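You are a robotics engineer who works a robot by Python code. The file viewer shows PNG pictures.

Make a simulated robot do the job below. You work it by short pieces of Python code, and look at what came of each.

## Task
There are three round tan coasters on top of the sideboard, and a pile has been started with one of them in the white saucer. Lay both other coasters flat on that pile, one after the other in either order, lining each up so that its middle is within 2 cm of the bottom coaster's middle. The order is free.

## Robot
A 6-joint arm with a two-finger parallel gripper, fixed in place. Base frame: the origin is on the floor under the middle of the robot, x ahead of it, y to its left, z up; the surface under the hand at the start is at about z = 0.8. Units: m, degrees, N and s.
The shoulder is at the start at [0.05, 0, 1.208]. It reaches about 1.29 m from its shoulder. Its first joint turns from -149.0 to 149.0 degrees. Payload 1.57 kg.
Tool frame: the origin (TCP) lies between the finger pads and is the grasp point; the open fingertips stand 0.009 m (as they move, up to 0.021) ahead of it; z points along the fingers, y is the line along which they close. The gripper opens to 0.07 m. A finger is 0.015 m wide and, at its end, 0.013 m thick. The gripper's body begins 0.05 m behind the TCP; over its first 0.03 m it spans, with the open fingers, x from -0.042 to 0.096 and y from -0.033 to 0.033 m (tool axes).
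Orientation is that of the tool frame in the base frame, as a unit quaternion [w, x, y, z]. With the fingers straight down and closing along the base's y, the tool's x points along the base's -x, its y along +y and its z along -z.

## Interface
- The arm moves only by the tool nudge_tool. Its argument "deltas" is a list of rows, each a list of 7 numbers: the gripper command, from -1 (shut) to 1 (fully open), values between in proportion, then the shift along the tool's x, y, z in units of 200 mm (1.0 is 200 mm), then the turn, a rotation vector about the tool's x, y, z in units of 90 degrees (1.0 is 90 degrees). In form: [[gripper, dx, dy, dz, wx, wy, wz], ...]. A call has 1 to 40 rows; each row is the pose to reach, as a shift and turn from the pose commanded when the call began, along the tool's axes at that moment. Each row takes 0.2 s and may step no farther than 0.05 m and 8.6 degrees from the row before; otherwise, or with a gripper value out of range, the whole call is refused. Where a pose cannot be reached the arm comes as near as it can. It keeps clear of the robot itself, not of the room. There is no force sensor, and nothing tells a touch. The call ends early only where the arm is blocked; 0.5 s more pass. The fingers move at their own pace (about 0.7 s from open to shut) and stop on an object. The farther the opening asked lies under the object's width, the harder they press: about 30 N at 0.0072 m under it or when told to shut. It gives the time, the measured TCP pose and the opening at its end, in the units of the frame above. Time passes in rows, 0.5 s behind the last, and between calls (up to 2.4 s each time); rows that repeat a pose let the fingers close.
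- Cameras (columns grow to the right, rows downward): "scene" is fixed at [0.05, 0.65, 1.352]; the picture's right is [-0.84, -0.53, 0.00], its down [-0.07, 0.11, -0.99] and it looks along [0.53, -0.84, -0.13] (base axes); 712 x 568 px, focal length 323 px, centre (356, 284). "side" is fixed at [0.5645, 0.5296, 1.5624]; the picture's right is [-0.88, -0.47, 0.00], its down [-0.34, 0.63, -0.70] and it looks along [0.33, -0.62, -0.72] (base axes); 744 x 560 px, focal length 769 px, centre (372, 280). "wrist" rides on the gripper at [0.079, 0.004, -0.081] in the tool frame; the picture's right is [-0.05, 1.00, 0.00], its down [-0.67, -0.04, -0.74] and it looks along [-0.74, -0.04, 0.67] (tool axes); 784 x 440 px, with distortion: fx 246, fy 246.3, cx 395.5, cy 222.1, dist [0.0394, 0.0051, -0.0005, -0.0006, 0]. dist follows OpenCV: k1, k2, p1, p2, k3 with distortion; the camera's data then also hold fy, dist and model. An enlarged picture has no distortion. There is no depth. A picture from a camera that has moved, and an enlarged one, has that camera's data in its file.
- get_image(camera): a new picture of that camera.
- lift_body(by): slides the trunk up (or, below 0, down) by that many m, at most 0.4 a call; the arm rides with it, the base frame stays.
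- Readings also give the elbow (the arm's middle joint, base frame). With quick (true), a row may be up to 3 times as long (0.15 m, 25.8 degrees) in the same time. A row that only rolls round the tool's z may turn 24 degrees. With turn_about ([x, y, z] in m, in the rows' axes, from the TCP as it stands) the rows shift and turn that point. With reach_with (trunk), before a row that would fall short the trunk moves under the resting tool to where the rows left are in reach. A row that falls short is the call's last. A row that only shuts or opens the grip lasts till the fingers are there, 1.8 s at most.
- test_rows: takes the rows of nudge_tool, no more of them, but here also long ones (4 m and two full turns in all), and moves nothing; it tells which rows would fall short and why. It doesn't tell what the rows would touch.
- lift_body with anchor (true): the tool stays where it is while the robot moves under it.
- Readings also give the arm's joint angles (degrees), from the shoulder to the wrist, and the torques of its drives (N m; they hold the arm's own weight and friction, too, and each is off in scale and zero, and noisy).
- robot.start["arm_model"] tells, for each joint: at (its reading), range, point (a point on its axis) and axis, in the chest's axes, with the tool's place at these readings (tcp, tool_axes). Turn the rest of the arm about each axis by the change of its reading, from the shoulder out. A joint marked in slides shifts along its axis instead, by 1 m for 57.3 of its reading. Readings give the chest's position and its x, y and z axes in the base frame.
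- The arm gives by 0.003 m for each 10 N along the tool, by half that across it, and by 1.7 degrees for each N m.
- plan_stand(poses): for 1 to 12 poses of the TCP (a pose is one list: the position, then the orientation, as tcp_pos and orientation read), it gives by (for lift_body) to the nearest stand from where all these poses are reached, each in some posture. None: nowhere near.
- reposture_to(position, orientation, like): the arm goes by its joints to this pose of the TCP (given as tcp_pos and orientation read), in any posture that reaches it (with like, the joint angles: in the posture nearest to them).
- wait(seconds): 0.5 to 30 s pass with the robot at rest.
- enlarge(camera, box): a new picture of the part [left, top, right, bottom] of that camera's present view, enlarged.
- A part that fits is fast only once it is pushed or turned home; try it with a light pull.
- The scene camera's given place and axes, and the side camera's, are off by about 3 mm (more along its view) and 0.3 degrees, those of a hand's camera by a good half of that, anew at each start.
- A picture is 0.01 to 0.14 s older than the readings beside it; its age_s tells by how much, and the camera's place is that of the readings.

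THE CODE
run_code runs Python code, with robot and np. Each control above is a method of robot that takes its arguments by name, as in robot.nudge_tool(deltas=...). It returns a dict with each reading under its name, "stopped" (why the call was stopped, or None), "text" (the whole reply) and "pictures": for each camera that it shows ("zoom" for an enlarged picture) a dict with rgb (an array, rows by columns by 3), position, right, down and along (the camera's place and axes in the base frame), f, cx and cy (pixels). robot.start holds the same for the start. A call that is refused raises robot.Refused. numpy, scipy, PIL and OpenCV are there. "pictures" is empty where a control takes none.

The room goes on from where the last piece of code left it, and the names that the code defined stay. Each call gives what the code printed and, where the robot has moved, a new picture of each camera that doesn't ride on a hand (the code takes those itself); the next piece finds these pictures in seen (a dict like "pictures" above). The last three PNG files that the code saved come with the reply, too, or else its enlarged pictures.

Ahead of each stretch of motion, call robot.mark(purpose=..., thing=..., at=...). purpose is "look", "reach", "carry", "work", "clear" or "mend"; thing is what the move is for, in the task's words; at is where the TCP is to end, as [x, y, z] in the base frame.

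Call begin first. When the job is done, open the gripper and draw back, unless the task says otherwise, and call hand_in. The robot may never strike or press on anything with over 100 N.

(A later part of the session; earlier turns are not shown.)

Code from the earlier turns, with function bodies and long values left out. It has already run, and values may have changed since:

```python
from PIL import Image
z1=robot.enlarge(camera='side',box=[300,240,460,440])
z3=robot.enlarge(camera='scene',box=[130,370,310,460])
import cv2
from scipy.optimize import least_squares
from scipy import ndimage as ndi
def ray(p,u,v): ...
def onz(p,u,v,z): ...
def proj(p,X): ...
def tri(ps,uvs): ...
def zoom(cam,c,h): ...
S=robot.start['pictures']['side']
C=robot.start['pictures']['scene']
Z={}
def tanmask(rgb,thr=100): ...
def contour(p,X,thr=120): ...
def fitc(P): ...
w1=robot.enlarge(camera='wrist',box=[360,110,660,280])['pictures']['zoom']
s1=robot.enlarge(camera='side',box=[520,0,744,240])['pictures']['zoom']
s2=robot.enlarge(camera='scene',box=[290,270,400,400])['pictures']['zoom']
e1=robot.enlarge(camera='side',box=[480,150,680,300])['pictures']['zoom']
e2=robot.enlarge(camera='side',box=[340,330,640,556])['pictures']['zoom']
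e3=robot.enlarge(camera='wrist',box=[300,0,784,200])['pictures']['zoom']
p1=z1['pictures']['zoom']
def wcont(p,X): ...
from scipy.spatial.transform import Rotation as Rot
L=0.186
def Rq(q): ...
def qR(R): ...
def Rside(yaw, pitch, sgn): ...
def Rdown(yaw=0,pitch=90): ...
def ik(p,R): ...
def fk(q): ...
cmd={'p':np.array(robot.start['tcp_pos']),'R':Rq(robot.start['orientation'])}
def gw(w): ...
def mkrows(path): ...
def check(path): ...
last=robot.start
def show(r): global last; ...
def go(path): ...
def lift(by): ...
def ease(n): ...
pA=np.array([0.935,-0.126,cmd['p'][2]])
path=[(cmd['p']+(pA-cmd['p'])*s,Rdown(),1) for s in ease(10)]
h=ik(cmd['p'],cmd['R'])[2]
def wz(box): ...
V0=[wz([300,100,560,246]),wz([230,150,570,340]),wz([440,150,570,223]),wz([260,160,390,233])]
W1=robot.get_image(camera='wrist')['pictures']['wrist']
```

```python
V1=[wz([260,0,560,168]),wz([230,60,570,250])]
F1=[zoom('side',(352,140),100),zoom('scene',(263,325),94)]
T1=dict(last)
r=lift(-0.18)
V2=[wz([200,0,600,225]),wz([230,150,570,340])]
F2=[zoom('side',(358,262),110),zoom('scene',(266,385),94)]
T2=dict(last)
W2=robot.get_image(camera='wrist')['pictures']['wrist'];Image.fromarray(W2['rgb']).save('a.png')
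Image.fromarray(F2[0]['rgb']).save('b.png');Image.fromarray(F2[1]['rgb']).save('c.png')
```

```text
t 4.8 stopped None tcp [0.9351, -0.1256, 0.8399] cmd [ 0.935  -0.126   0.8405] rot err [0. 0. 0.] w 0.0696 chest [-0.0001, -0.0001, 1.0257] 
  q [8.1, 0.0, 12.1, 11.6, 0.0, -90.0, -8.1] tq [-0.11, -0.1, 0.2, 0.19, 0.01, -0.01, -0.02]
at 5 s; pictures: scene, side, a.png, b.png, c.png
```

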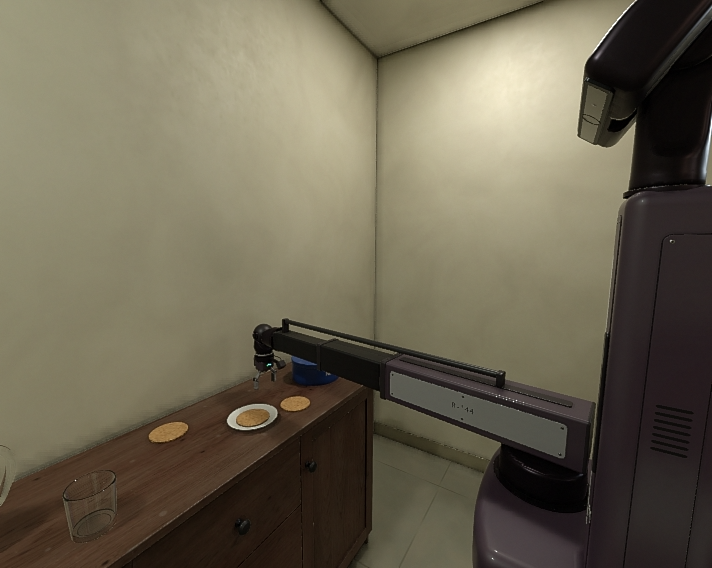

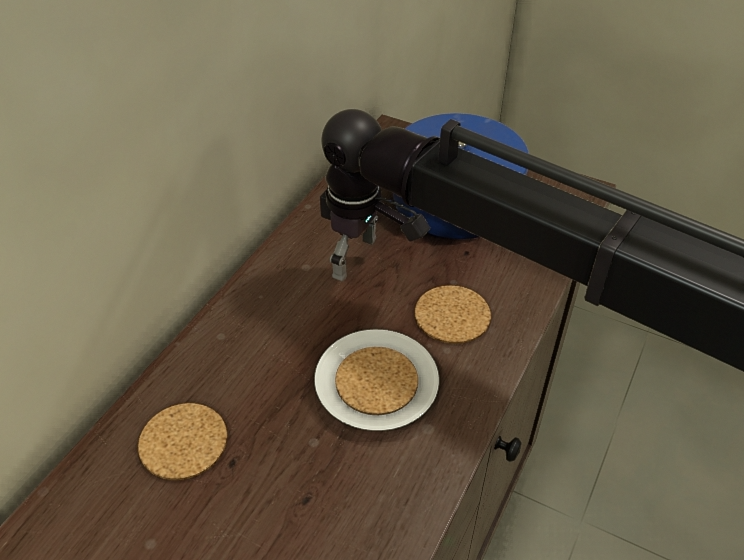

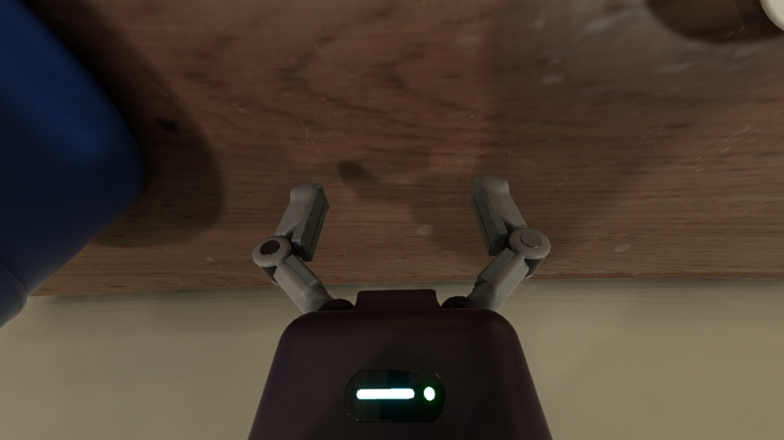

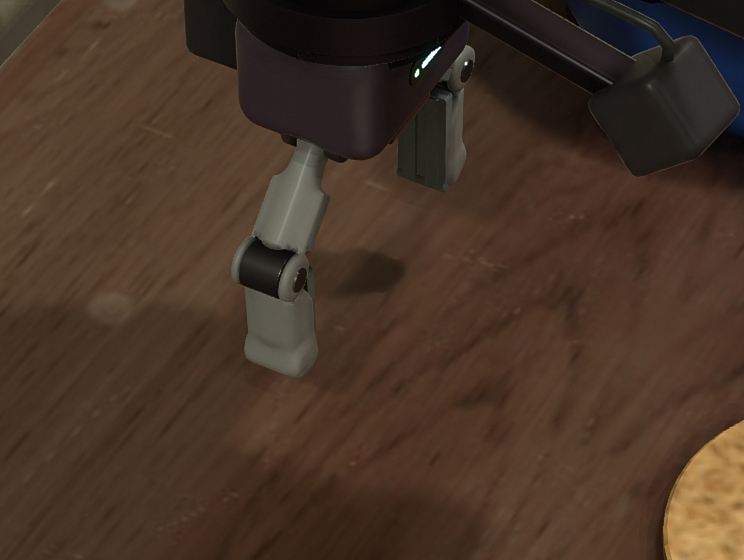

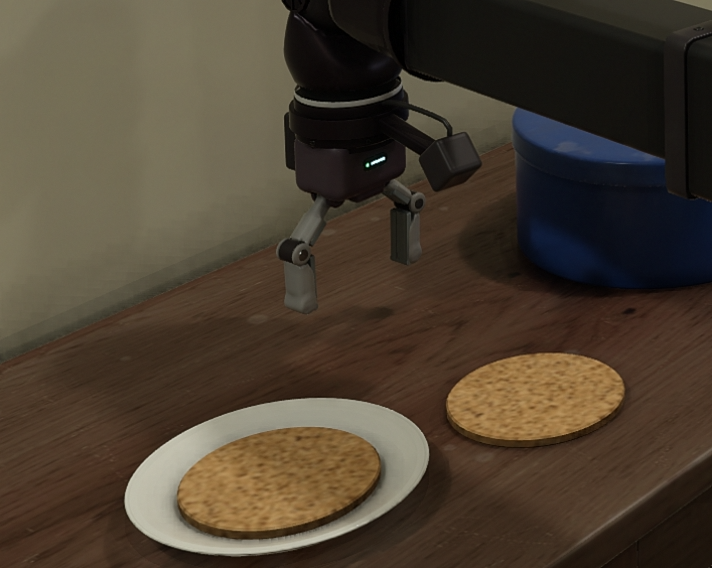

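```python
print(r['text'])
def meas(cam,X,z,hh=100):
    P0={'side':S,'scene':C}[cam];p=zoom(cam,proj(P0,X),hh);c=contour(p,X)
    return p,fitc(onz(p,c[:,0],c[:,1],z))
for k,X,z in (('A',onz(S,453,313,0.805),0.805),('P',[0.823,0.03,0.816],0.816),('B',[0.983,0.204,0.805],0.805)):
    for cam in ('side','scene'):
        p,f=meas(cam,X,z);print(k,cam,f)
        if k=='A' and cam=='side': Image.fromarray(p['rgb']).save('a.png')
# rectify wrist views on the table plane to find its height
def rect(p,z,x0,x1,y0,y1,res=0.0004):
    xs=np.arange(x0,x1,res);ys=np.arange(y0,y1,res);X,Y=np.meshgrid(xs,ys,indexing='ij')
    uv=proj(p,np.stack([X,Y,np.full_like(X,z)],-1)).astype(np.float32)-0.5
    return cv2.remap(p['rgb'],uv[...,0],uv[...,1],cv2.INTER_LINEAR)
ims=[rect(p,0.799,0.84,1.1,-0.26,0.0,0.0007) for p in (V0[1],V1[0],V2[0],V2[1])]
Image.fromarray(np.clip(np.vstack([np.hstack(ims[:2]),np.hstack(ims[2:])])*1.7,0,255).astype(np.uint8)).save('b.png')
```

```text
t: 4.8
tcp_pos: [0.9351, -0.1256, 0.8399]
orientation: [0.0, 0.0, 1.0, 0.0]
gripper_width: 0.0696
joint angles: [8.1, 0.0, 12.1, 11.6, 0.0, -90.0, -8.1]
joint torques: [-0.11, -0.1, 0.2, 0.19, 0.01, -0.01, -0.02]
elbow: [0.8367, -0.1149, 1.0253]
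trunk travel left (down, up): [-0.523, 0.447]
chest position: [-0.0001, -0.0001, 1.0257]
chest axes: [[1.0, 0.0, -0.0001], [0.0, 1.0, 0.0], [0.0001, 0.0, 1.0]]
A side (array([ 0.7888, -0.1187]), np.float64(0.04959723392300325), np.float64(0.00015674938220416708))
A scene (array([ 0.786, -0.123]), np.float64(0.049271747437258005), np.float64(0.0004008719917047682))
P side (array([0.8235, 0.0318]), np.float64(0.049392616619486136), np.float64(0.0005628086163216966))
P scene (array([0.8234, 0.0271]), np.float64(0.048465934565382), np.float64(0.0010740504565446636))
B side (array([0.9829, 0.2046]), np.float64(0.04969856125112134), np.float64(0.00018765760639508465))
B scene (array([0.9827, 0.1988]), np.float64(0.04952330070329018), np.float64(0.0004086302043321225))
at 5 s; pictures: a.png, b.png
```

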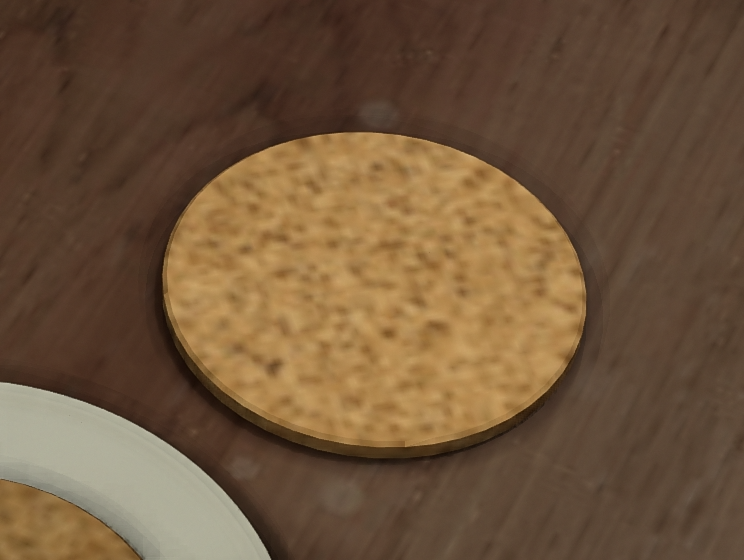

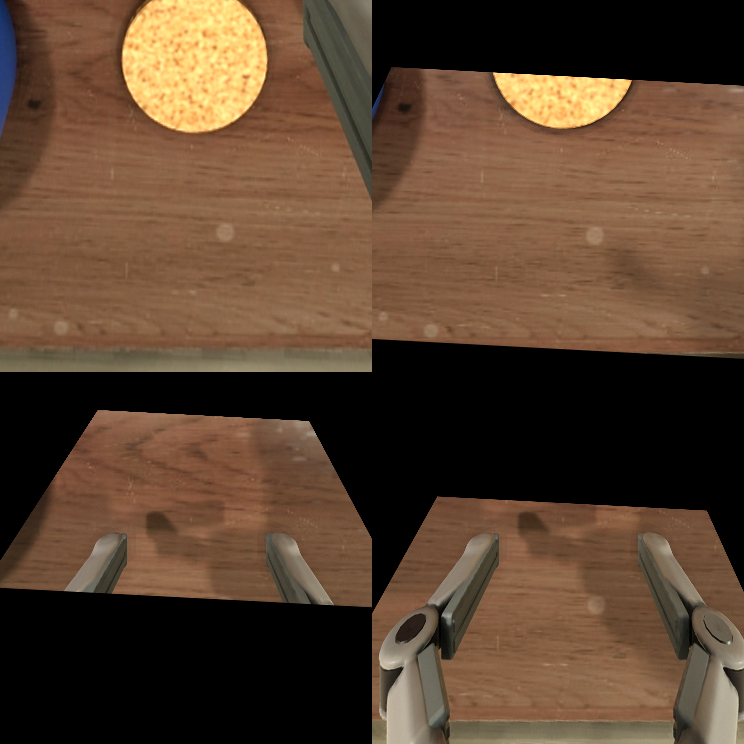

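```python
def hp(im):
    g=im.astype(np.float32).mean(2);g=np.log(g+10);return cv2.GaussianBlur(g,(0,0),1.0)-cv2.GaussianBlur(g,(0,0),8)
def matches(pa,pb,z,box,res=0.0005,n=24,sr=16,thr=0.6):
    A=rect(pa,z,*box,res);B=rect(pb,z,*box,res)
    def ok(im):
        r,g,b=[im[...,i].astype(float) for i in range(3)]
        return ndi.binary_opening((r>1.12*g)&(r<150)&(r>25)|((r>g*1.05)&(r>60)&(r<150)&(g>b*1.1)),iterations=1)
    oa,ob=ok(A),ok(B);a,b=hp(A),hp(B);out=[]
    for i in range(n+sr,a.shape[0]-n-sr,n):
        for j in range(n+sr,a.shape[1]-n-sr,n):
            if oa[i-n-6:i+n+6,j-n-6:j+n+6].mean()<0.995 or ob[i-n-10:i+n+10,j-n-10:j+n+10].mean()<0.995: continue
            c=cv2.matchTemplate(b[i-n-sr:i+n+sr,j-n-sr:j+n+sr],a[i-n:i+n,j-n:j+n],cv2.TM_CCOEFF_NORMED)
            u,v=np.unravel_index(c.argmax(),c.shape)
            if c.max()<thr or min(u,v)<1 or max(u,v)>2*sr-1: continue
            du=(c[u-1,v]-c[u+1,v])/(2*(c[u-1,v]-2*c[u,v]+c[u+1,v]));dv=(c[u,v-1]-c[u,v+1])/(2*(c[u,v-1]-2*c[u,v]+c[u,v+1]))
            Xa=np.array([box[0]+i*res,box[2]+j*res,z]);Xb=Xa+np.array([u+du-sr,v+dv-sr,0])*res
            out.append((ray(pa,*proj(pa,Xa)),ray(pb,*proj(pb,Xb)),Xa,Xb-Xa))
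    return out
box=(0.67,1.09,-0.3,0.15)
V2.append(wz([480,0,784,170]));V2.append(wz([100,20,400,190]))
views={'0':(V0[:2]+[w1],robot.start),'1':(V1,T1),'2':(V2,T2)}
M=[]
for ka,kb in (('0','1'),('0','2'),('1','2')):
    mm=[]
    for pa in views[ka][0]:
        for pb in views[kb][0]:
            mm+=matches(pa,pb,0.799,box)
    print(ka,kb,len(mm),np.median([m[3] for m in mm],0),np.std([m[3] for m in mm],0))
    M+=[(ka,kb,m[0],m[1]) for m in mm]
# fingertip corners in the tool frame
R0=Rq(robot.start['orientation']);p0=np.array(robot.start['tcp_pos'])
for p,uv,ys in ((V0[2],(222,160),1),(V0[2],(187,325),1),(V0[3],(364,142),-1),(V0[3],(414,296),-1)):
    o=R0.T@(p['position']-p0);d=R0.T@ray(p,*uv);t=(0.009-o[2])/d[2];print(o,o+d*t)
def solve(M,views,x0=None):
    keys=list(views)
    def res(x):
        out=[];pose={}
        for i,k in enumerate(keys):
            Rt=Rq(views[k][1]['orientation']);e=x[7+6*i:13+6*i]
            pose[k]=(views[k][0][0]['position']+Rt@x[4:7]+e[:3],Rot.from_rotvec(Rt@x[1:4]+e[3:]).as_matrix())
        for ka,kb,da,db in M:
            P=[]
            for k,d in ((ka,da),(kb,db)):
                o,Rr=pose[k];d=Rr@d;P.append(o+d*(x[0]-o[2])/d[2])
            out+=list((P[0]-P[1])[:2]/0.0006)
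        out+=list(x[1:4]/0.003)+list(x[4:7]/0.0015)
        for i in range(len(keys)): out+=list(x[7+6*i:10+6*i]/0.0004)+list(x[10+6*i:13+6*i]/0.001)
        return np.array(out)
    x=np.zeros(7+6*len(keys));x[0]=0.8
    s=least_squares(res,x,loss='soft_l1',x_scale=0.001);cov=np.linalg.inv(s.jac.T@s.jac)
    print('z',s.x[0],'rot',np.degrees(s.x[1:4]),'pos',s.x[4:7],'sd',np.sqrt(np.diag(cov))[:7],'rms',np.median(np.abs(s.fun)))
    return s.x
xc=solve(M,views)
```

```text
0 1 941 [ 0.0023 -0.0017  0.    ] [0.0001 0.0002 0.    ]
0 2 263 [ 0.0004 -0.0006  0.    ] [0.0001 0.0003 0.    ]
1 2 201 [-0.002   0.0012  0.    ] [0.0001 0.0003 0.    ]
[ 0.08    0.0068 -0.0817] [0.0079 0.0397 0.009 ]
[ 0.08    0.0068 -0.0817] [-0.0092  0.04    0.009 ]
[ 0.08    0.0068 -0.0817] [ 0.0077 -0.032   0.009 ]
[ 0.08    0.0068 -0.0817] [-0.0092 -0.0324  0.009 ]
z 0.7990170805204589 rot [ 0.0948 -0.0258  0.1069] pos [ 0. -0.  0.] sd [0.0017 0.001  0.0012 0.0023 0.0015 0.0015 0.0015] rms 0.12865151301439764
at 5 s; pictures: 057_zoom.png, 058_zoom.png
```

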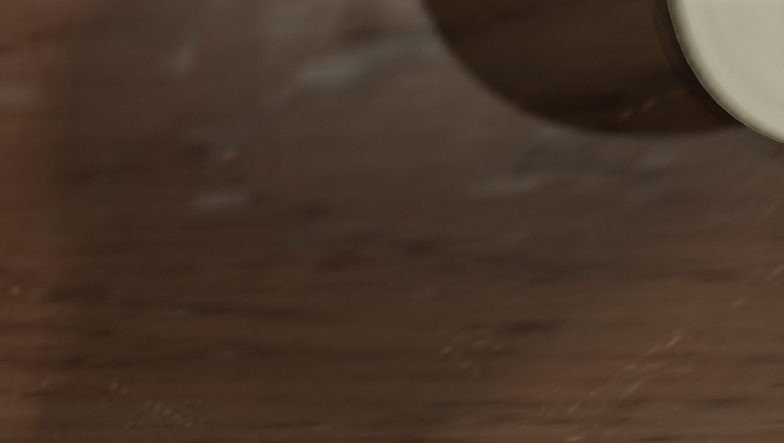

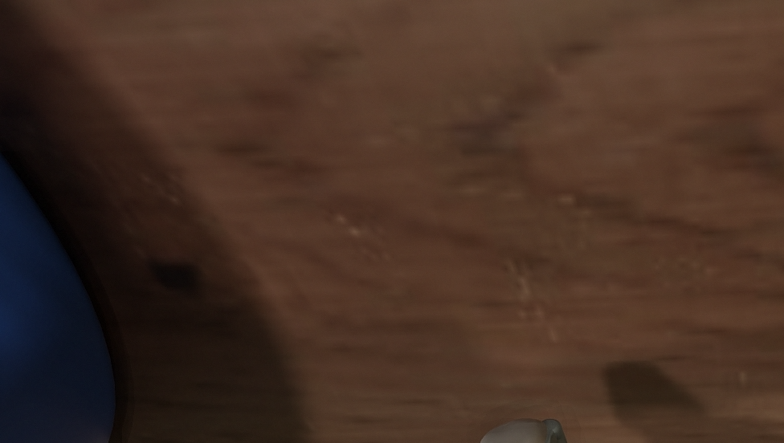

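```python
def crop(p,c,hw,k=6,gain=1.8):
    x0,y0=int(c[0]-hw),int(c[1]-hw)
    im=Image.fromarray(np.clip(p['rgb']*gain,0,255).astype(np.uint8)).crop((x0,y0,x0+2*hw,y0+2*hw)).resize((2*hw*k,2*hw*k),Image.BICUBIC)
    print('origin',x0,y0,'k',k);return im
def side_by(ims,name):
    Wd=sum(i.width for i in ims);H=max(i.height for i in ims);o=Image.new('RGB',(Wd,H));x=0
    for i in ims:o.paste(i,(x,0));x+=i.width
    o.save(name)
side_by([crop(F2[0],(430,165),50,5),crop(F2[0],(282,340),50,5)],'a.png')
side_by([crop(F2[1],(405,245),25,10),crop(F2[1],(301,295),25,10)],'b.png')
pA_s,_=meas('side',[0.7888,-0.1187,0.805],0.805,94);pA_c,_=meas('scene',[0.786,-0.123,0.805],0.805,94)
uA=proj(pA_s,[0.7888-0.0165,-0.1187+0.0468,0.803]);uC=proj(pA_c,[0.786-0.034,-0.123+0.036,0.803])
side_by([crop(pA_s,uA,25,10,1.3),crop(pA_c,uC,25,10,1.3)],'c.png')
print(pA_s['f'],pA_c['f'])
```

```text
origin 380 115 k 5
origin 232 290 k 5
origin 380 220 k 10
origin 276 270 k 10
origin 330 436 k 10
origin 333 308 k 10
4578.8 1947.1
at 5 s; pictures: a.png, b.png, c.png
```

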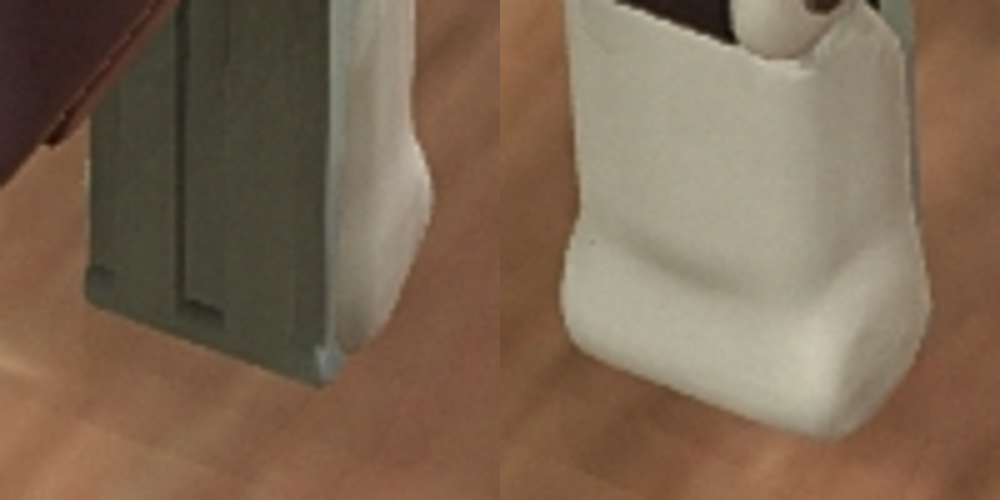

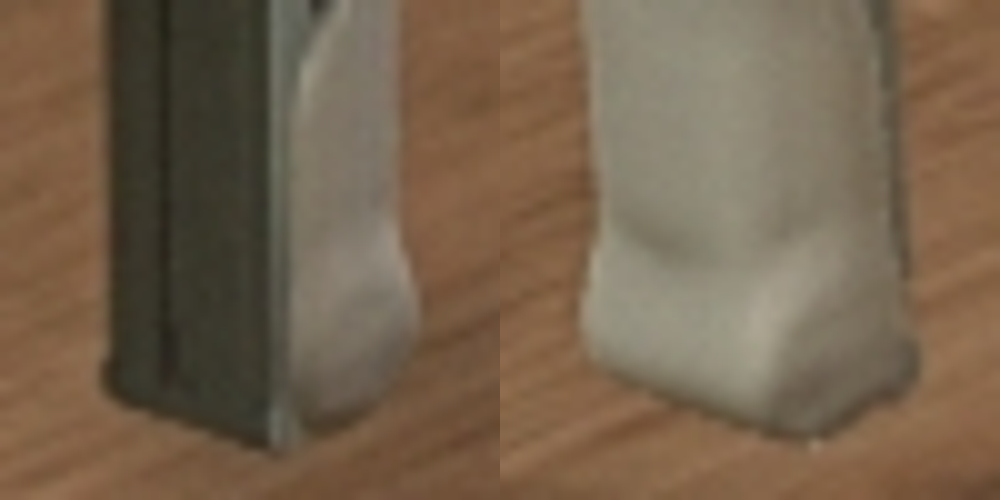

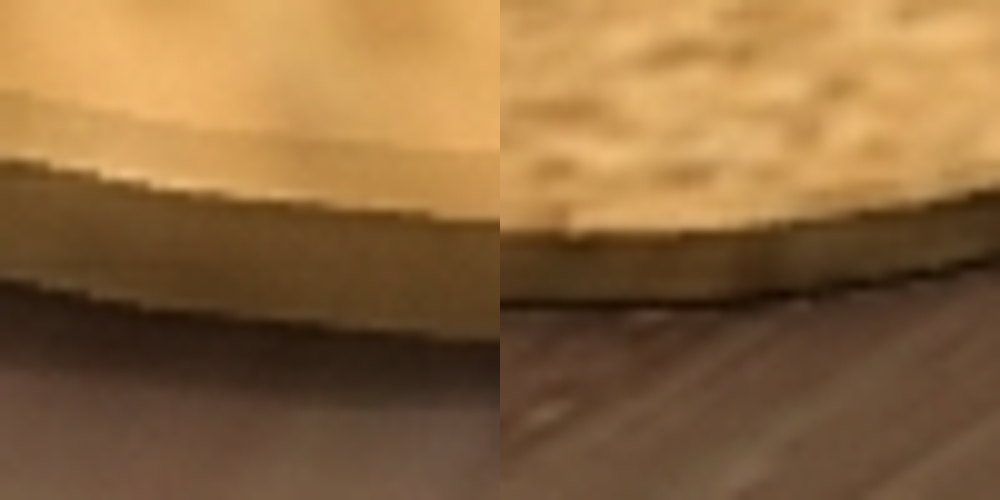

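```python
SZ=[F2[0],zoom('side',(280,330),150),zoom('side',(450,420),150),zoom('side',(270,480),150),zoom('side',(490,280),120)]
CZ=[F2[1],zoom('scene',(215,420),94),zoom('scene',(230,465),94)]
views={'0':(V0[:2]+[w1,e3],robot.start),'1':(V1,T1),'2':(V2,T2),'s':(SZ,None),'c':(CZ,None)}
box=(0.67,1.09,-0.3,0.3)
for ka,kb in (('0','s'),('1','s'),('2','s'),('s','c'),('0','c'),('1','c')):
    mm=[]
    for pa in views[ka][0]:
        for pb in views[kb][0]:
            mm+=matches(pa,pb,0.799,box,res=0.0006,n=22,sr=22,thr=0.65)
    if mm:
        med=np.median([m[3] for m in mm],0);mm=[m for m in mm if np.linalg.norm(m[3]-med)<0.004]
        print(ka,kb,len(mm),med,np.std([m[3] for m in mm],0))
        M+=[(ka,kb,m[0],m[1]) for m in mm]
rng=np.random.default_rng(0)
Ms=[]
for key in sorted(set(m[:2] for m in M)):
    mm=[m for m in M if m[:2]==key];Ms+=[mm[i] for i in rng.permutation(len(mm))[:60]]
FO=[('s','2',(1,-1),ray(F2[0],444.4,192.2)),('s','2',(-1,-1),ray(F2[0],397.4,175.4)),
    ('c','2',(1,-1),ray(F2[1],407.8,265.2)),('c','2',(-1,-1),ray(F2[1],390.3,259.5)),
    ('0','0',(1,-1),ray(V0[3],362,138)),('0','0',(-1,-1),ray(V0[3],416,298)),
    ('0','0',(1,1),ray(V0[2],223,156)),('0','0',(-1,1),ray(V0[2],185,326))]
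def solve2(Ms,views,FO):
    wk=[k for k in views if views[k][1] is not None]
    def poses(x):
        pose={};tool={}
        for i,k in enumerate(wk):
            Rt=Rq(views[k][1]['orientation']);pt=np.array(views[k][1]['tcp_pos']);e=x[22+6*i:28+6*i]
            Re=Rot.from_rotvec(e[3:]).as_matrix()
            pose[k]=(pt+e[:3]+Re@(views[k][0][0]['position']-pt+Rt@x[4:7]),Re@Rot.from_rotvec(Rt@x[1:4]).as_matrix());tool[k]=(pt+e[:3],Re@Rt)
        for k,i in (('s',7),('c',13)):
            pose[k]=(views[k][0][0]['position']+x[i+3:i+6],Rot.from_rotvec(x[i:i+3]).as_matrix())
        return pose,tool
    def res(x):
        out=[];pose,tool=poses(x)
        for ka,kb,da,db in Ms:
            P=[]
            for k,d in ((ka,da),(kb,db)):
                o,Rr=pose[k];d=Rr@d;P.append(o+d*(x[0]-o[2])/d[2])
            out+=list((P[0]-P[1])[:2]/0.0006)
        for k,kt,(sx,sy),d in FO:
            X=tool[kt][0]+tool[kt][1]@np.array([sx*(0.0075+x[19]),sy*(0.0348+x[20]),0.009+x[21]])
            o,Rr=pose[k];out+=list(np.cross(Rr@d,X-o)/0.0003)
        out+=list(x[1:4]/0.003)+list(x[4:7]/0.002)
        for i in (7,13): out+=list(x[i:i+3]/0.005)+list(x[i+3:i+6]/0.0035)
        out+=list(x[19:22]/0.0007)
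        for i in range(len(wk)): out+=list(x[22+6*i:25+6*i]/0.0004)+list(x[25+6*i:28+6*i]/0.001)
        return np.array(out)
    x=np.zeros(22+6*len(wk));x[0]=0.8
    s=least_squares(res,x,loss='soft_l1',x_scale=0.001);cov=np.linalg.inv(s.jac.T@s.jac);x=s.x
    print('z',x[0],'sd',np.sqrt(cov[0,0]),'\nwrist',np.degrees(x[1:4]),x[4:7],'\nside',np.degrees(x[7:10]),x[10:13],'\nscene',np.degrees(x[13:16]),x[16:19],'\nfinger',x[19:22],'\nposes',x[22:].reshape(-1,6),'med',np.median(np.abs(s.fun)))
    print(s.fun[2*len(Ms):2*len(Ms)+3*len(FO)].round(1))
    return x
xc=solve2(Ms,views,FO)
```

```text
0 s 640 [ 0.0054 -0.0021  0.    ] [0.0002 0.0008 0.    ]
1 s 246 [ 0.003  -0.0005  0.    ] [0.0001 0.0003 0.    ]
2 s 104 [ 0.0049 -0.0013  0.    ] [0.0001 0.0005 0.    ]
s c 647 [-0.0004 -0.0056  0.    ] [0.0007 0.0005 0.    ]
0 c 1130 [ 0.0046 -0.0077  0.    ] [0.001  0.0011 0.    ]
1 c 416 [ 0.002  -0.0057  0.    ] [0.0004 0.0006 0.    ]
z 0.797164447431369 sd 0.0009465476963092734 
wrist [ 0.0925 -0.0588  0.1284] [-0.0018 -0.0035  0.0022] 
side [-0.1113  0.0655 -0.0787] [-0.0017 -0.0004 -0.0017] 
scene [-0.1506  0.0182  0.0419] [-0.0049  0.0048 -0.0019] 
finger [ 0.0004  0.0002 -0.0003] 
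poses [[ 0.0004 -0.0001 -0.0001  0.      0.0003 -0.0003]
 [-0.0021  0.0008  0.0003  0.0001  0.0005  0.0005]
 [ 0.0002 -0.0006 -0.0001 -0.0002 -0.0018 -0.0004]] med 0.12555831690704475
[ 0.4  1.7 -1.4  0.  -1.   1.  -0.1 -0.2  0.1 -0.1 -0.5  0.6 -0.4 -0.7
 -0.   0.2  2.2 -0.7  0.  -1.2 -0.4 -0.3  2.2  0.5]
at 5 s; pictures: 064_zoom.png, 065_zoom.png, 066_zoom.png
```

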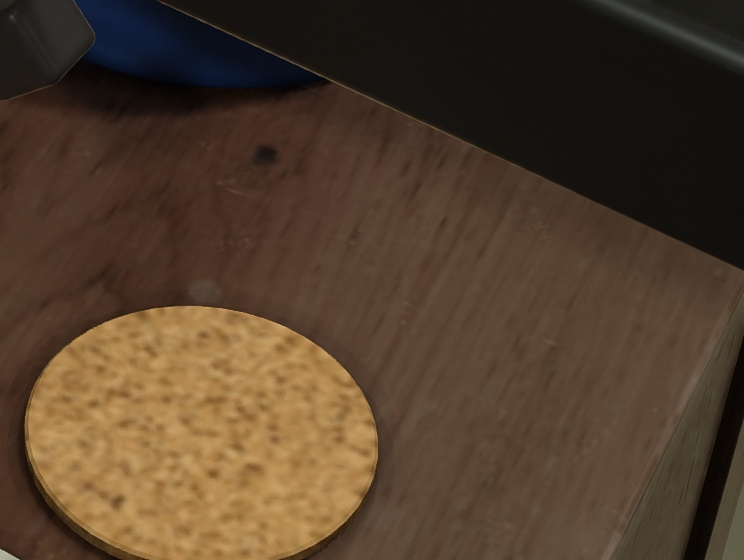

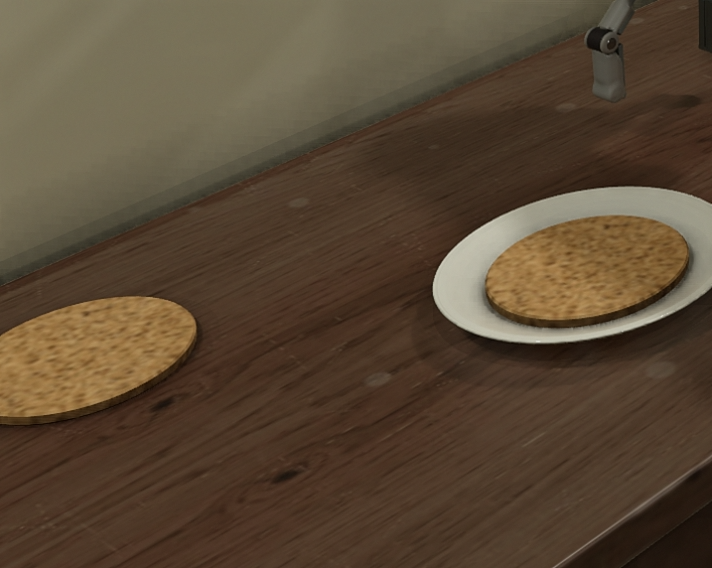

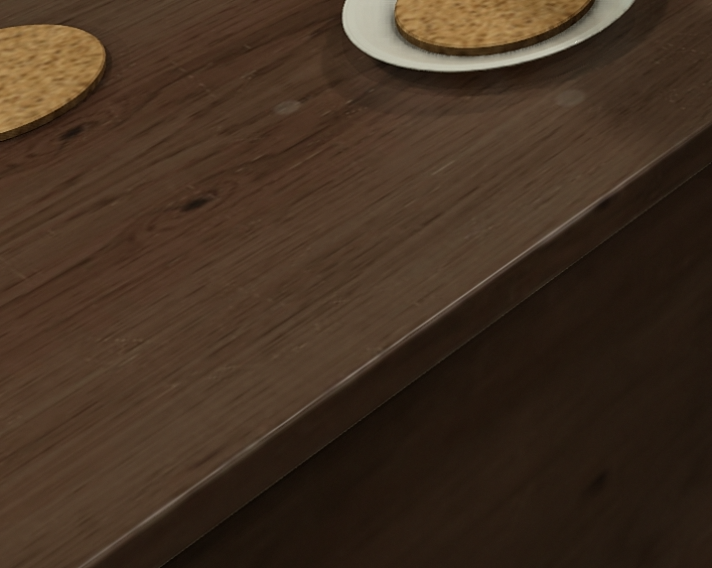

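```python
ZT=0.7972
def cor(p,cam,Rt=None):
    q=dict(p)
    if cam=='wrist':
        if Rt is None: Rt=Rq(last['orientation'])
        Rr=Rot.from_rotvec(Rt@xc[1:4]).as_matrix();dp=Rt@xc[4:7]
    else:
        i={'side':7,'scene':13}[cam];Rr=Rot.from_rotvec(xc[i:i+3]).as_matrix();dp=xc[i+3:i+6]
    q['position']=p['position']+dp
    for k in('right','down','along'):q[k]=Rr@p[k]
    return q
Sc,Cc=cor(S,'side'),cor(C,'scene')
def czoom(cam,X,hh=100):
    if cam=='wrist':
        P0=cor(robot.get_image(camera='wrist')['pictures']['wrist'],'wrist')
    else: P0={'side':Sc,'scene':Cc}[cam]
    return cor(zoom(cam,proj(P0,X),hh),cam)
def meas(cam,X,z,hh=100):
    p=czoom(cam,X,hh);c=contour(p,X)
    return p,fitc(onz(p,c[:,0],c[:,1],z))
for k,X,z in (('A',[0.787,-0.119,0.803],ZT+0.0052),('B',[0.982,0.204,0.803],ZT+0.0052)):
    for cam in ('side','scene'): print(k,cam,meas(cam,X,z)[1])
for p,cam in ((Z['P'][0],'side'),(Z['P'][1],'scene')):
    p=cor(p,cam);c=contour(p,[0.823,0.03,0.814],135)
    for z in (0.811,0.813,0.815):print('P',cam,z,fitc(onz(p,c[:,0],c[:,1],z)))
for p,cam in ((p1,'side'),(Z['P'][1],'scene')):
    p=cor(p,cam);c=wcont(p,[0.823,0.03,0.814])
    for z in (0.815,0.817,0.819):print('rim',cam,z,fitc(onz(p,c[:,0],c[:,1],z)))
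print('edge side',onz(cor(e2,'side'),[505,440,380,310,232],[5,135,257,398,555],ZT)[:,:2])
print('edge wrist',onz(cor(e3,'wrist',R0),[5,200,400,600,780],[127,114,103,91,82],ZT)[:,:2])
print('edge scene',onz(cor(CZ[2],'scene'),[85,300,500,700],[563,412,272,133],ZT)[:,:2])
```

```text
A side (array([ 0.786 , -0.1224]), np.float64(0.04975649169612014), np.float64(0.00014982689264473857))
A scene (array([ 0.7848, -0.1225]), np.float64(0.04959180725721147), np.float64(0.0004125884663751229))
B side (array([0.9804, 0.2017]), np.float64(0.049783219716974886), np.float64(0.0001667636902448433))
B scene (array([0.9806, 0.2016]), np.float64(0.04970781295896626), np.float64(0.0004341229672995827))
P side 0.811 (array([0.8218, 0.0267]), np.float64(0.049569607643961705), np.float64(0.0008074191113372685))
P side 0.813 (array([0.8211, 0.0281]), np.float64(0.049437368046552584), np.float64(0.000805265114497286))
P side 0.815 (array([0.8205, 0.0294]), np.float64(0.0493051284491512), np.float64(0.0008031111176572959))
P scene 0.811 (array([0.827 , 0.0253]), np.float64(0.0486113432965924), np.float64(0.0020512779302818153))
P scene 0.813 (array([0.8241, 0.0276]), np.float64(0.04843098612831789), np.float64(0.002043667305810726))
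P scene 0.815 (array([0.8212, 0.0299]), np.float64(0.0482506289600246), np.float64(0.0020360566813397013))
rim side 0.815 (array([0.8212, 0.0271]), np.float64(0.07481425853051933), np.float64(0.0002951227975746992))
rim side 0.817 (array([0.8205, 0.0284]), np.float64(0.07461360176843293), np.float64(0.0002943312588207162))
rim side 0.819 (array([0.8198, 0.0298]), np.float64(0.07441294500634814), np.float64(0.00029353972006673453))
rim scene 0.815 (array([0.8239, 0.0257]), np.float64(0.07497910174801127), np.float64(0.0004975228941718115))
rim scene 0.817 (array([0.821, 0.028]), np.float64(0.07469883558851864), np.float64(0.0004956631915672689))
rim scene 0.819 (array([0.8181, 0.0304]), np.float64(0.07441856942903), np.float64(0.0004938034889627216))
edge side [[ 0.6696 -0.1517]
 [ 0.67   -0.0559]
 [ 0.67    0.024 ]
 [ 0.6702  0.1067]
 [ 0.6705  0.1883]]
edge wrist [[ 0.669  -0.2702]
 [ 0.6683 -0.1455]
 [ 0.669  -0.0226]
 [ 0.6691  0.0958]
 [ 0.6702  0.1996]]
edge scene [[0.6698 0.3329]
 [0.6692 0.25  ]
 [0.6683 0.1562]
 [0.6666 0.0407]]
at 5 s; pictures: 068_zoom.png, 069_zoom.png, 070_zoom.png
```

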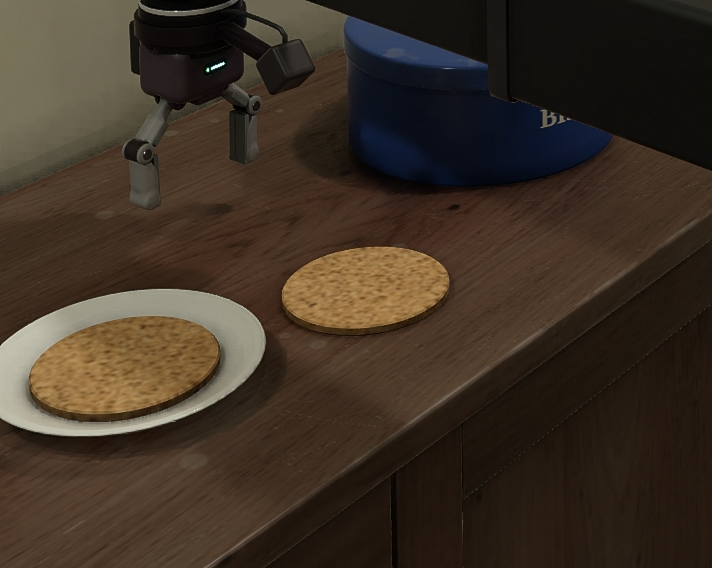

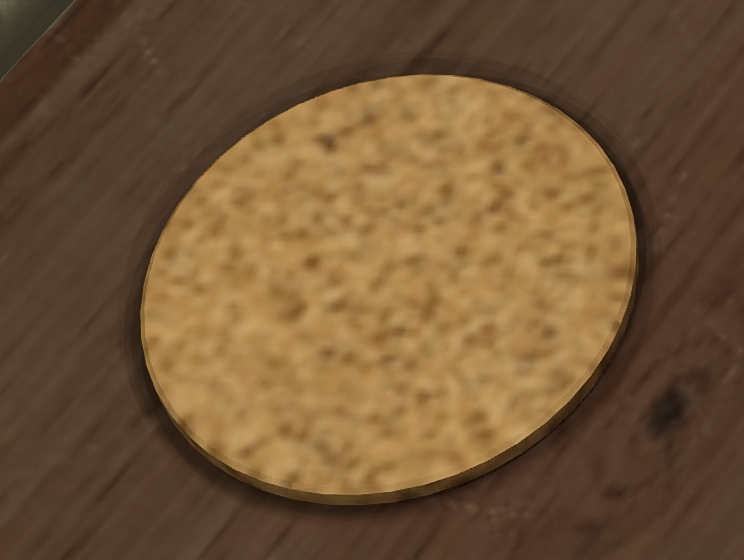

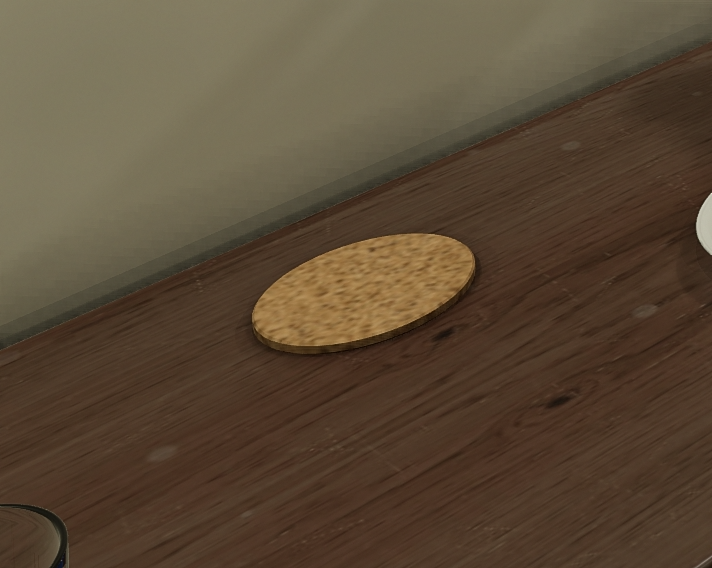

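```python
robot.mark(purpose='reach',thing='coaster beside the biscuit tin',at=[0.935,-0.126,0.808])
r=lift(-0.032)
tip=np.array(r['tcp_pos'])+[0,0,-0.009]
F3=[czoom('side',tip,94),czoom('scene',tip,94)];T3=dict(last)
V3=[wz([200,0,600,225]),wz([230,150,570,340])]
Image.fromarray(F3[0]['rgb']).save('a.png');Image.fromarray(F3[1]['rgb']).save('b.png');Image.fromarray(V3[0]['rgb']).save('c.png')
mm=matches(cor(V3[0],'wrist'),cor(V0[1],'wrist',R0),ZT,(0.84,1.0,-0.22,-0.03),res=0.0004,n=20,thr=0.5)
print(len(mm),np.median([m[3] for m in mm],0))
print(meas('side',[0.786,-0.122,0.803],ZT+0.0052)[1])
```

```text
t 6.0 stopped None tcp [0.9363, -0.1256, 0.8093] cmd [ 0.935  -0.126   0.8085] rot err [0. 0. 0.] w 0.0696 chest [-0.0002, -0.0006, 0.9947] 
  q [8.1, 0.0, 12.1, 11.6, 0.0, -90.0, -8.1] tq [-0.01, -0.1, -0.06, -0.22, 0.0, -0.01, -0.02]
19 [-0.0017  0.0008  0.    ]
(array([ 0.7792, -0.122 ]), np.float64(0.04975398043432295), np.float64(0.00015898551481607))
at 6 s; pictures: scene, side, a.png, b.png, c.png
```

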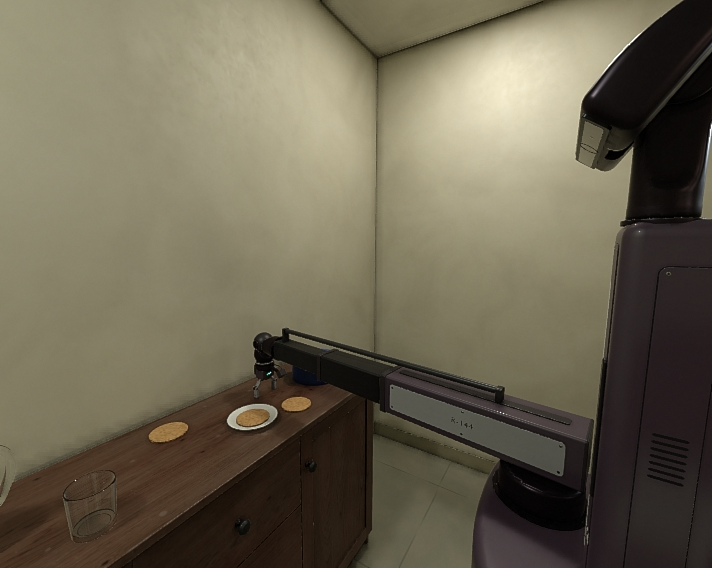

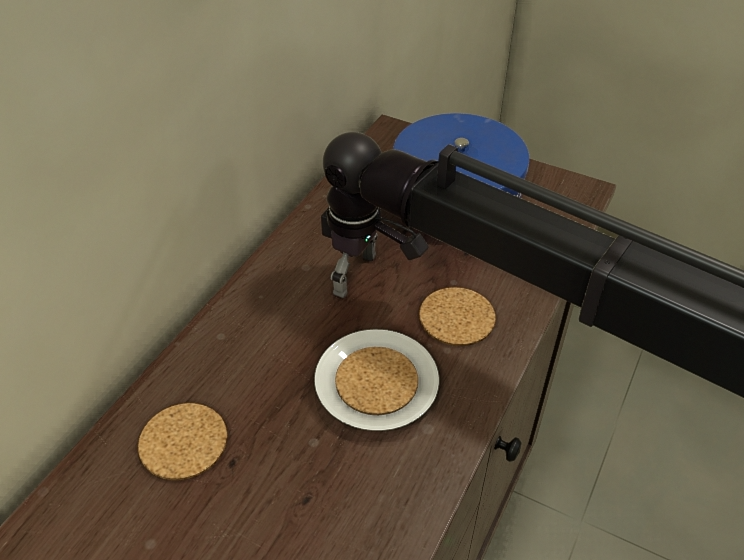

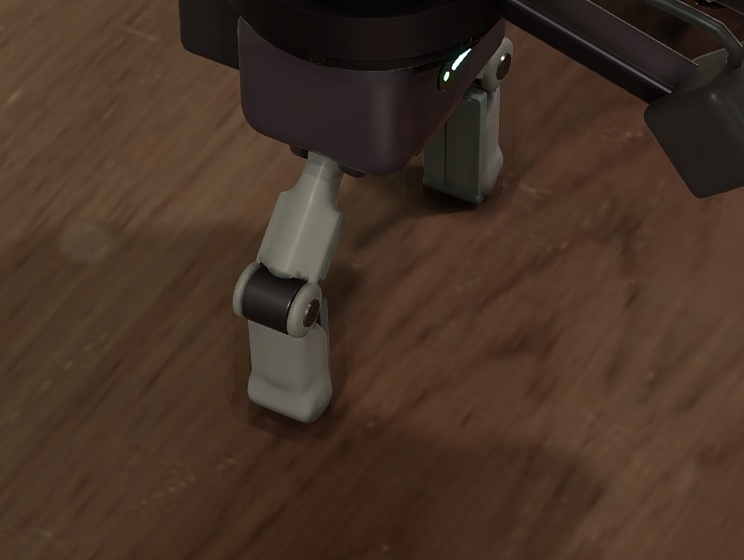

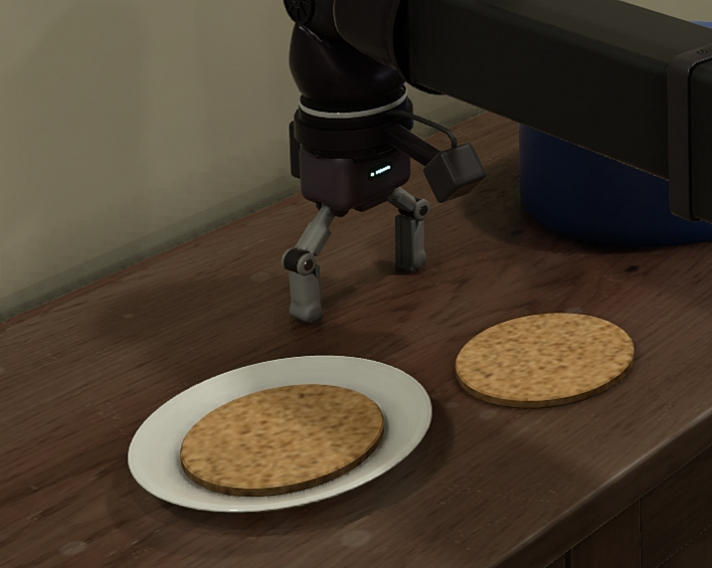

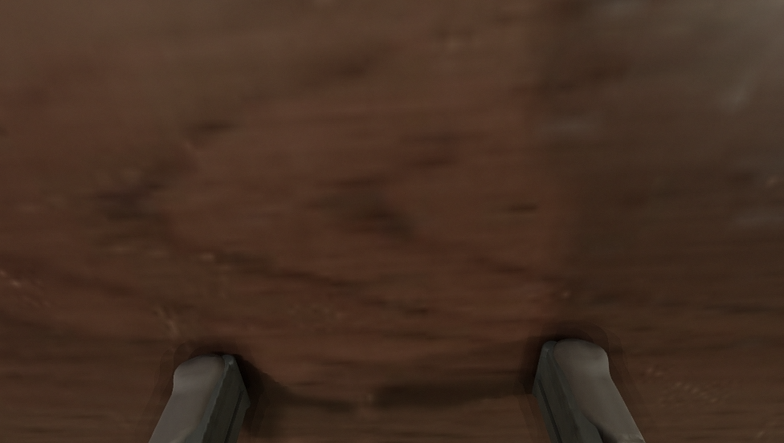

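```python
z=cmd['p'][2];pa=cmd['p'].copy();pb=np.array([0.727,-0.1225,z])
v=np.array([0.4,1,1.3,1.3,1.1,0.85,0.7,0.7,0.7,0.7,0.65,0.55,0.4,0.25,0.1]);ss=np.cumsum(v)/v.sum()
path=[(np.array([pa[0]+(pb[0]-pa[0])*s,pa[1]+(pb[1]-pa[1])*min(1,2.2*s),z]),Rdown(),1) for s in ss]
check(path)
robot.mark(purpose='work',thing='coaster beside the biscuit tin',at=list(map(float,pb)))
r=go(path)
X=[0.684,-0.122,0.803]
ps,f=meas('side',X,ZT+0.0052,120);print(f)
pc,f=meas('scene',X,ZT+0.0052);print(f)
W4=robot.get_image(camera='wrist')['pictures']['wrist']
Image.fromarray(ps['rgb']).save('a.png');Image.fromarray(pc['rgb']).save('b.png');Image.fromarray(W4['rgb']).save('c.png')
```

```text
15 rows, max step 0.0253 0 | every row is in reach
t 9.3 stopped None tcp [0.7262, -0.1225, 0.8102] cmd [ 0.727  -0.1225  0.8085] rot err [0. 0. 0.] w 0.0696 chest [-0.0003, -0.0006, 0.9947] 
  q [10.2, 0.0, 6.2, 5.7, 0.0, -90.0, -10.3] tq [0.04, -0.12, -0.45, -0.32, -0.01, -0.06, -0.02]
(array([ 0.6819, -0.1234]), np.float64(0.04795614496328767), np.float64(0.0028473304231104724))
(array([ 0.6826, -0.1234]), np.float64(0.048793002847182486), np.float64(0.0027962436595914118))
at 9 s; pictures: scene, side, a.png, b.png, c.png
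```

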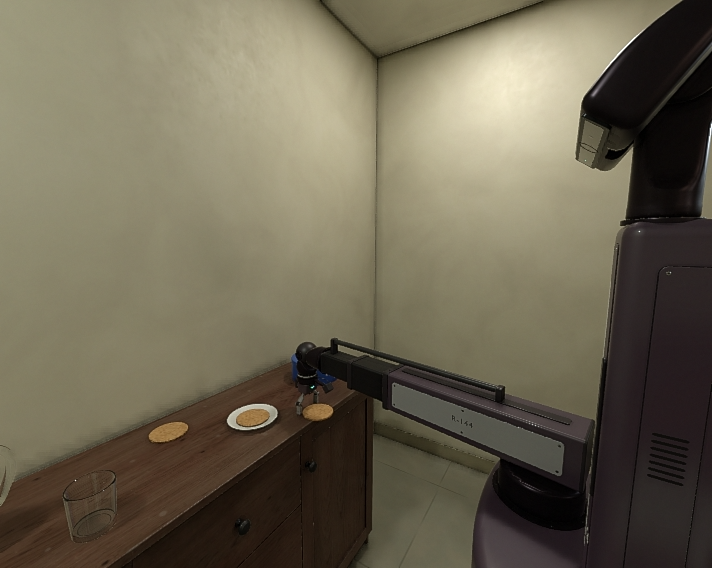

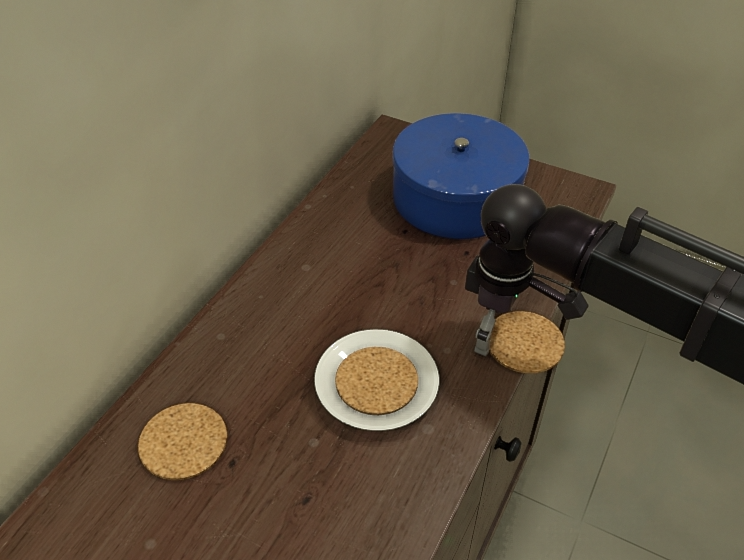

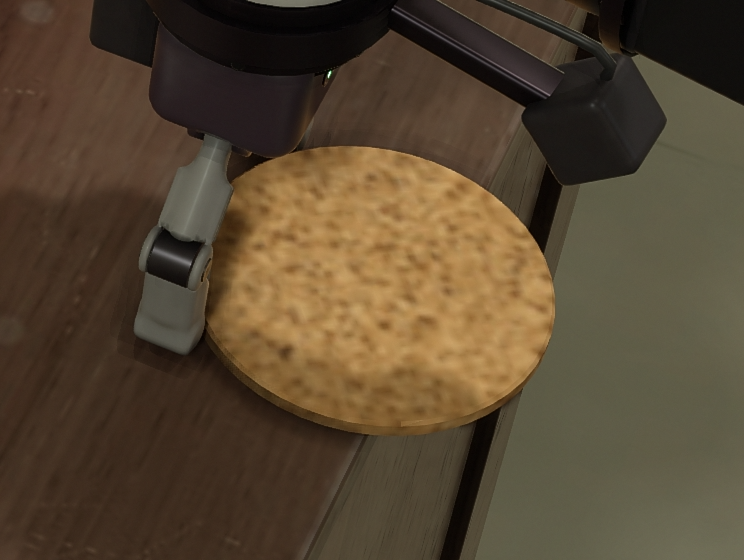

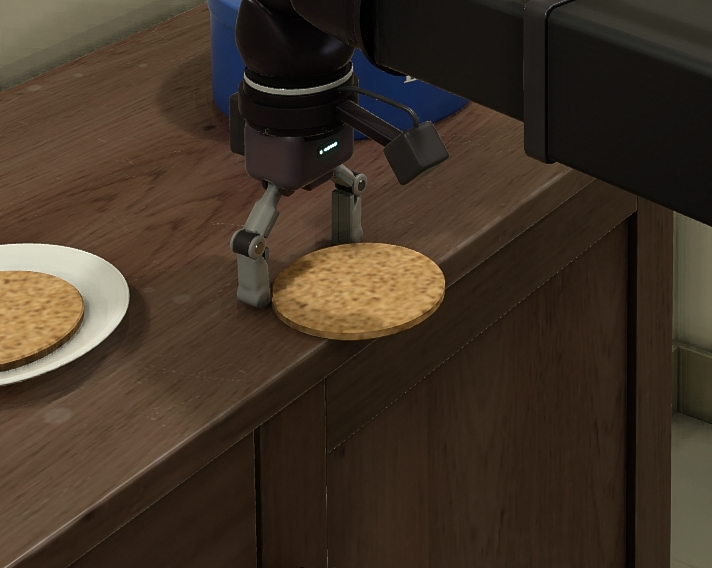

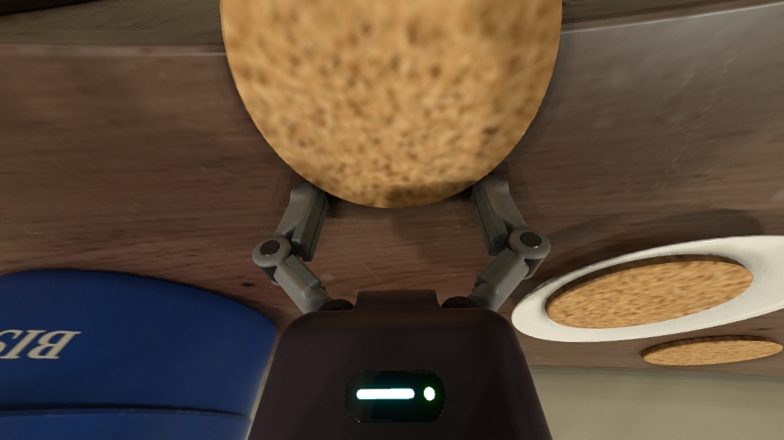

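```python
def ext(w):
    s=-0.13+0.833*w/0.07;return 0.021-0.042*(1-np.sqrt(1-s*s))
def tips(p,R,w):
    return np.array([p+R@np.array([sx*0.008,sy*(w/2+t),ext(w)-b]) for sx in(-1,1) for sy in(-1,1) for t,b in((0,0),(0.013,0),(0.02,0.033))])
def sm(s,a,b):
    t=np.clip((s-a)/(b-a),0,1);return 0.5-0.5*np.cos(np.pi*t)
def swing(c,yaw,sg,n=20,back=0.083):
    q0=ik(cmd['p'],cmd['R']);h=q0[2];R=Rside(yaw,0,sg)
    q1=ik(np.array([c[0],c[1],h])-back*R[:,2],R);path=[]
    for s in np.arange(1,n+1)/n:
        q=q0.copy()
        q[0]+=(q1[0]-q0[0])*sm(s,0.15,1);q[1]+=(q1[1]-q0[1])*(0.3*sm(s,0.02,0.42)+0.7*sm(s,0.2,1))
        q[3]+=(q1[3]-q0[3])*sm(s,0.16,1);q[5]+=(q1[5]-q0[5])*sm(s,0.15,1)
        q[4]+=26*sm(s,0,0.38)+(q1[4]-q0[4]-26)*sm(s,0.4,1)
        path.append(fk(q)+(gw(0.07-0.03*sm(s,0.45,0.8)),))
    return path
cA=np.array([0.683,-0.1228]);yA=36
path=swing(cA,yA,1,n=21)
for p,R,g in path:
    T=tips(p,R,(g+1)*0.035);print(p,'tip z',round(T[:,2].min()-ZT,4),'rim gap',round(np.linalg.norm(T[:,:2]-cA,axis=1).min()-0.05,4),'saucer',round(np.linalg.norm(T[:,:2]-[0.8205,0.029],axis=1).min()-0.075,3))
check(path)
```

```text
[ 0.7295 -0.123   0.8085] tip z 0.0022 rim gap 0.002 saucer 0.053
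[ 0.7345 -0.1239  0.8089] tip z 0.0018 rim gap 0.0056 saucer 0.051
[ 0.7408 -0.125   0.8103] tip z 0.0021 rim gap 0.0106 saucer 0.049
[ 0.747  -0.1269  0.8133] tip z 0.004 rim gap 0.016 saucer 0.047
[ 0.7512 -0.1288  0.8177] tip z 0.0086 rim gap 0.0204 saucer 0.048
[ 0.7511 -0.1305  0.823 ] tip z 0.0135 rim gap 0.0214 saucer 0.05
[ 0.7464 -0.1319  0.8281] tip z 0.0151 rim gap 0.0174 saucer 0.053
[ 0.7377 -0.1325  0.8327] tip z 0.0152 rim gap 0.0102 saucer 0.058
[ 0.7285 -0.133   0.8382] tip z 0.0157 rim gap 0.0023 saucer 0.063
[ 0.7194 -0.1338  0.8465] tip z 0.0186 rim gap -0.0067 saucer 0.071
[ 0.7092 -0.1349  0.8579] tip z 0.0247 rim gap -0.0177 saucer 0.08
[ 0.6983 -0.1366  0.8722] tip z 0.035 rim gap -0.03 saucer 0.091
[ 0.6868 -0.1392  0.889 ] tip z 0.0499 rim gap -0.0431 saucer 0.104
[ 0.6749 -0.143   0.9075] tip z 0.0687 rim gap -0.0432 saucer 0.117
[ 0.6627 -0.1477  0.9265] tip z 0.0894 rim gap -0.0419 saucer 0.131
[ 0.6508 -0.1531  0.945 ] tip z 0.1099 rim gap -0.0311 saucer 0.146
[ 0.6397 -0.1587  0.9616] tip z 0.1271 rim gap -0.017 saucer 0.161
[ 0.63   -0.1639  0.9755] tip z 0.1396 rim gap -0.004 saucer 0.173
[ 0.6224 -0.168   0.9859] tip z 0.1493 rim gap 0.0062 saucer 0.183
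[ 0.6175 -0.1707  0.9923] tip z 0.1553 rim gap 0.0128 saucer 0.19
[ 0.6159 -0.1716  0.9945] tip z 0.1573 rim gap 0.0151 saucer 0.192
21 rows, max step 0.0231 8.71 | every row is in reach
at 9 s; pictures: scene, side
```

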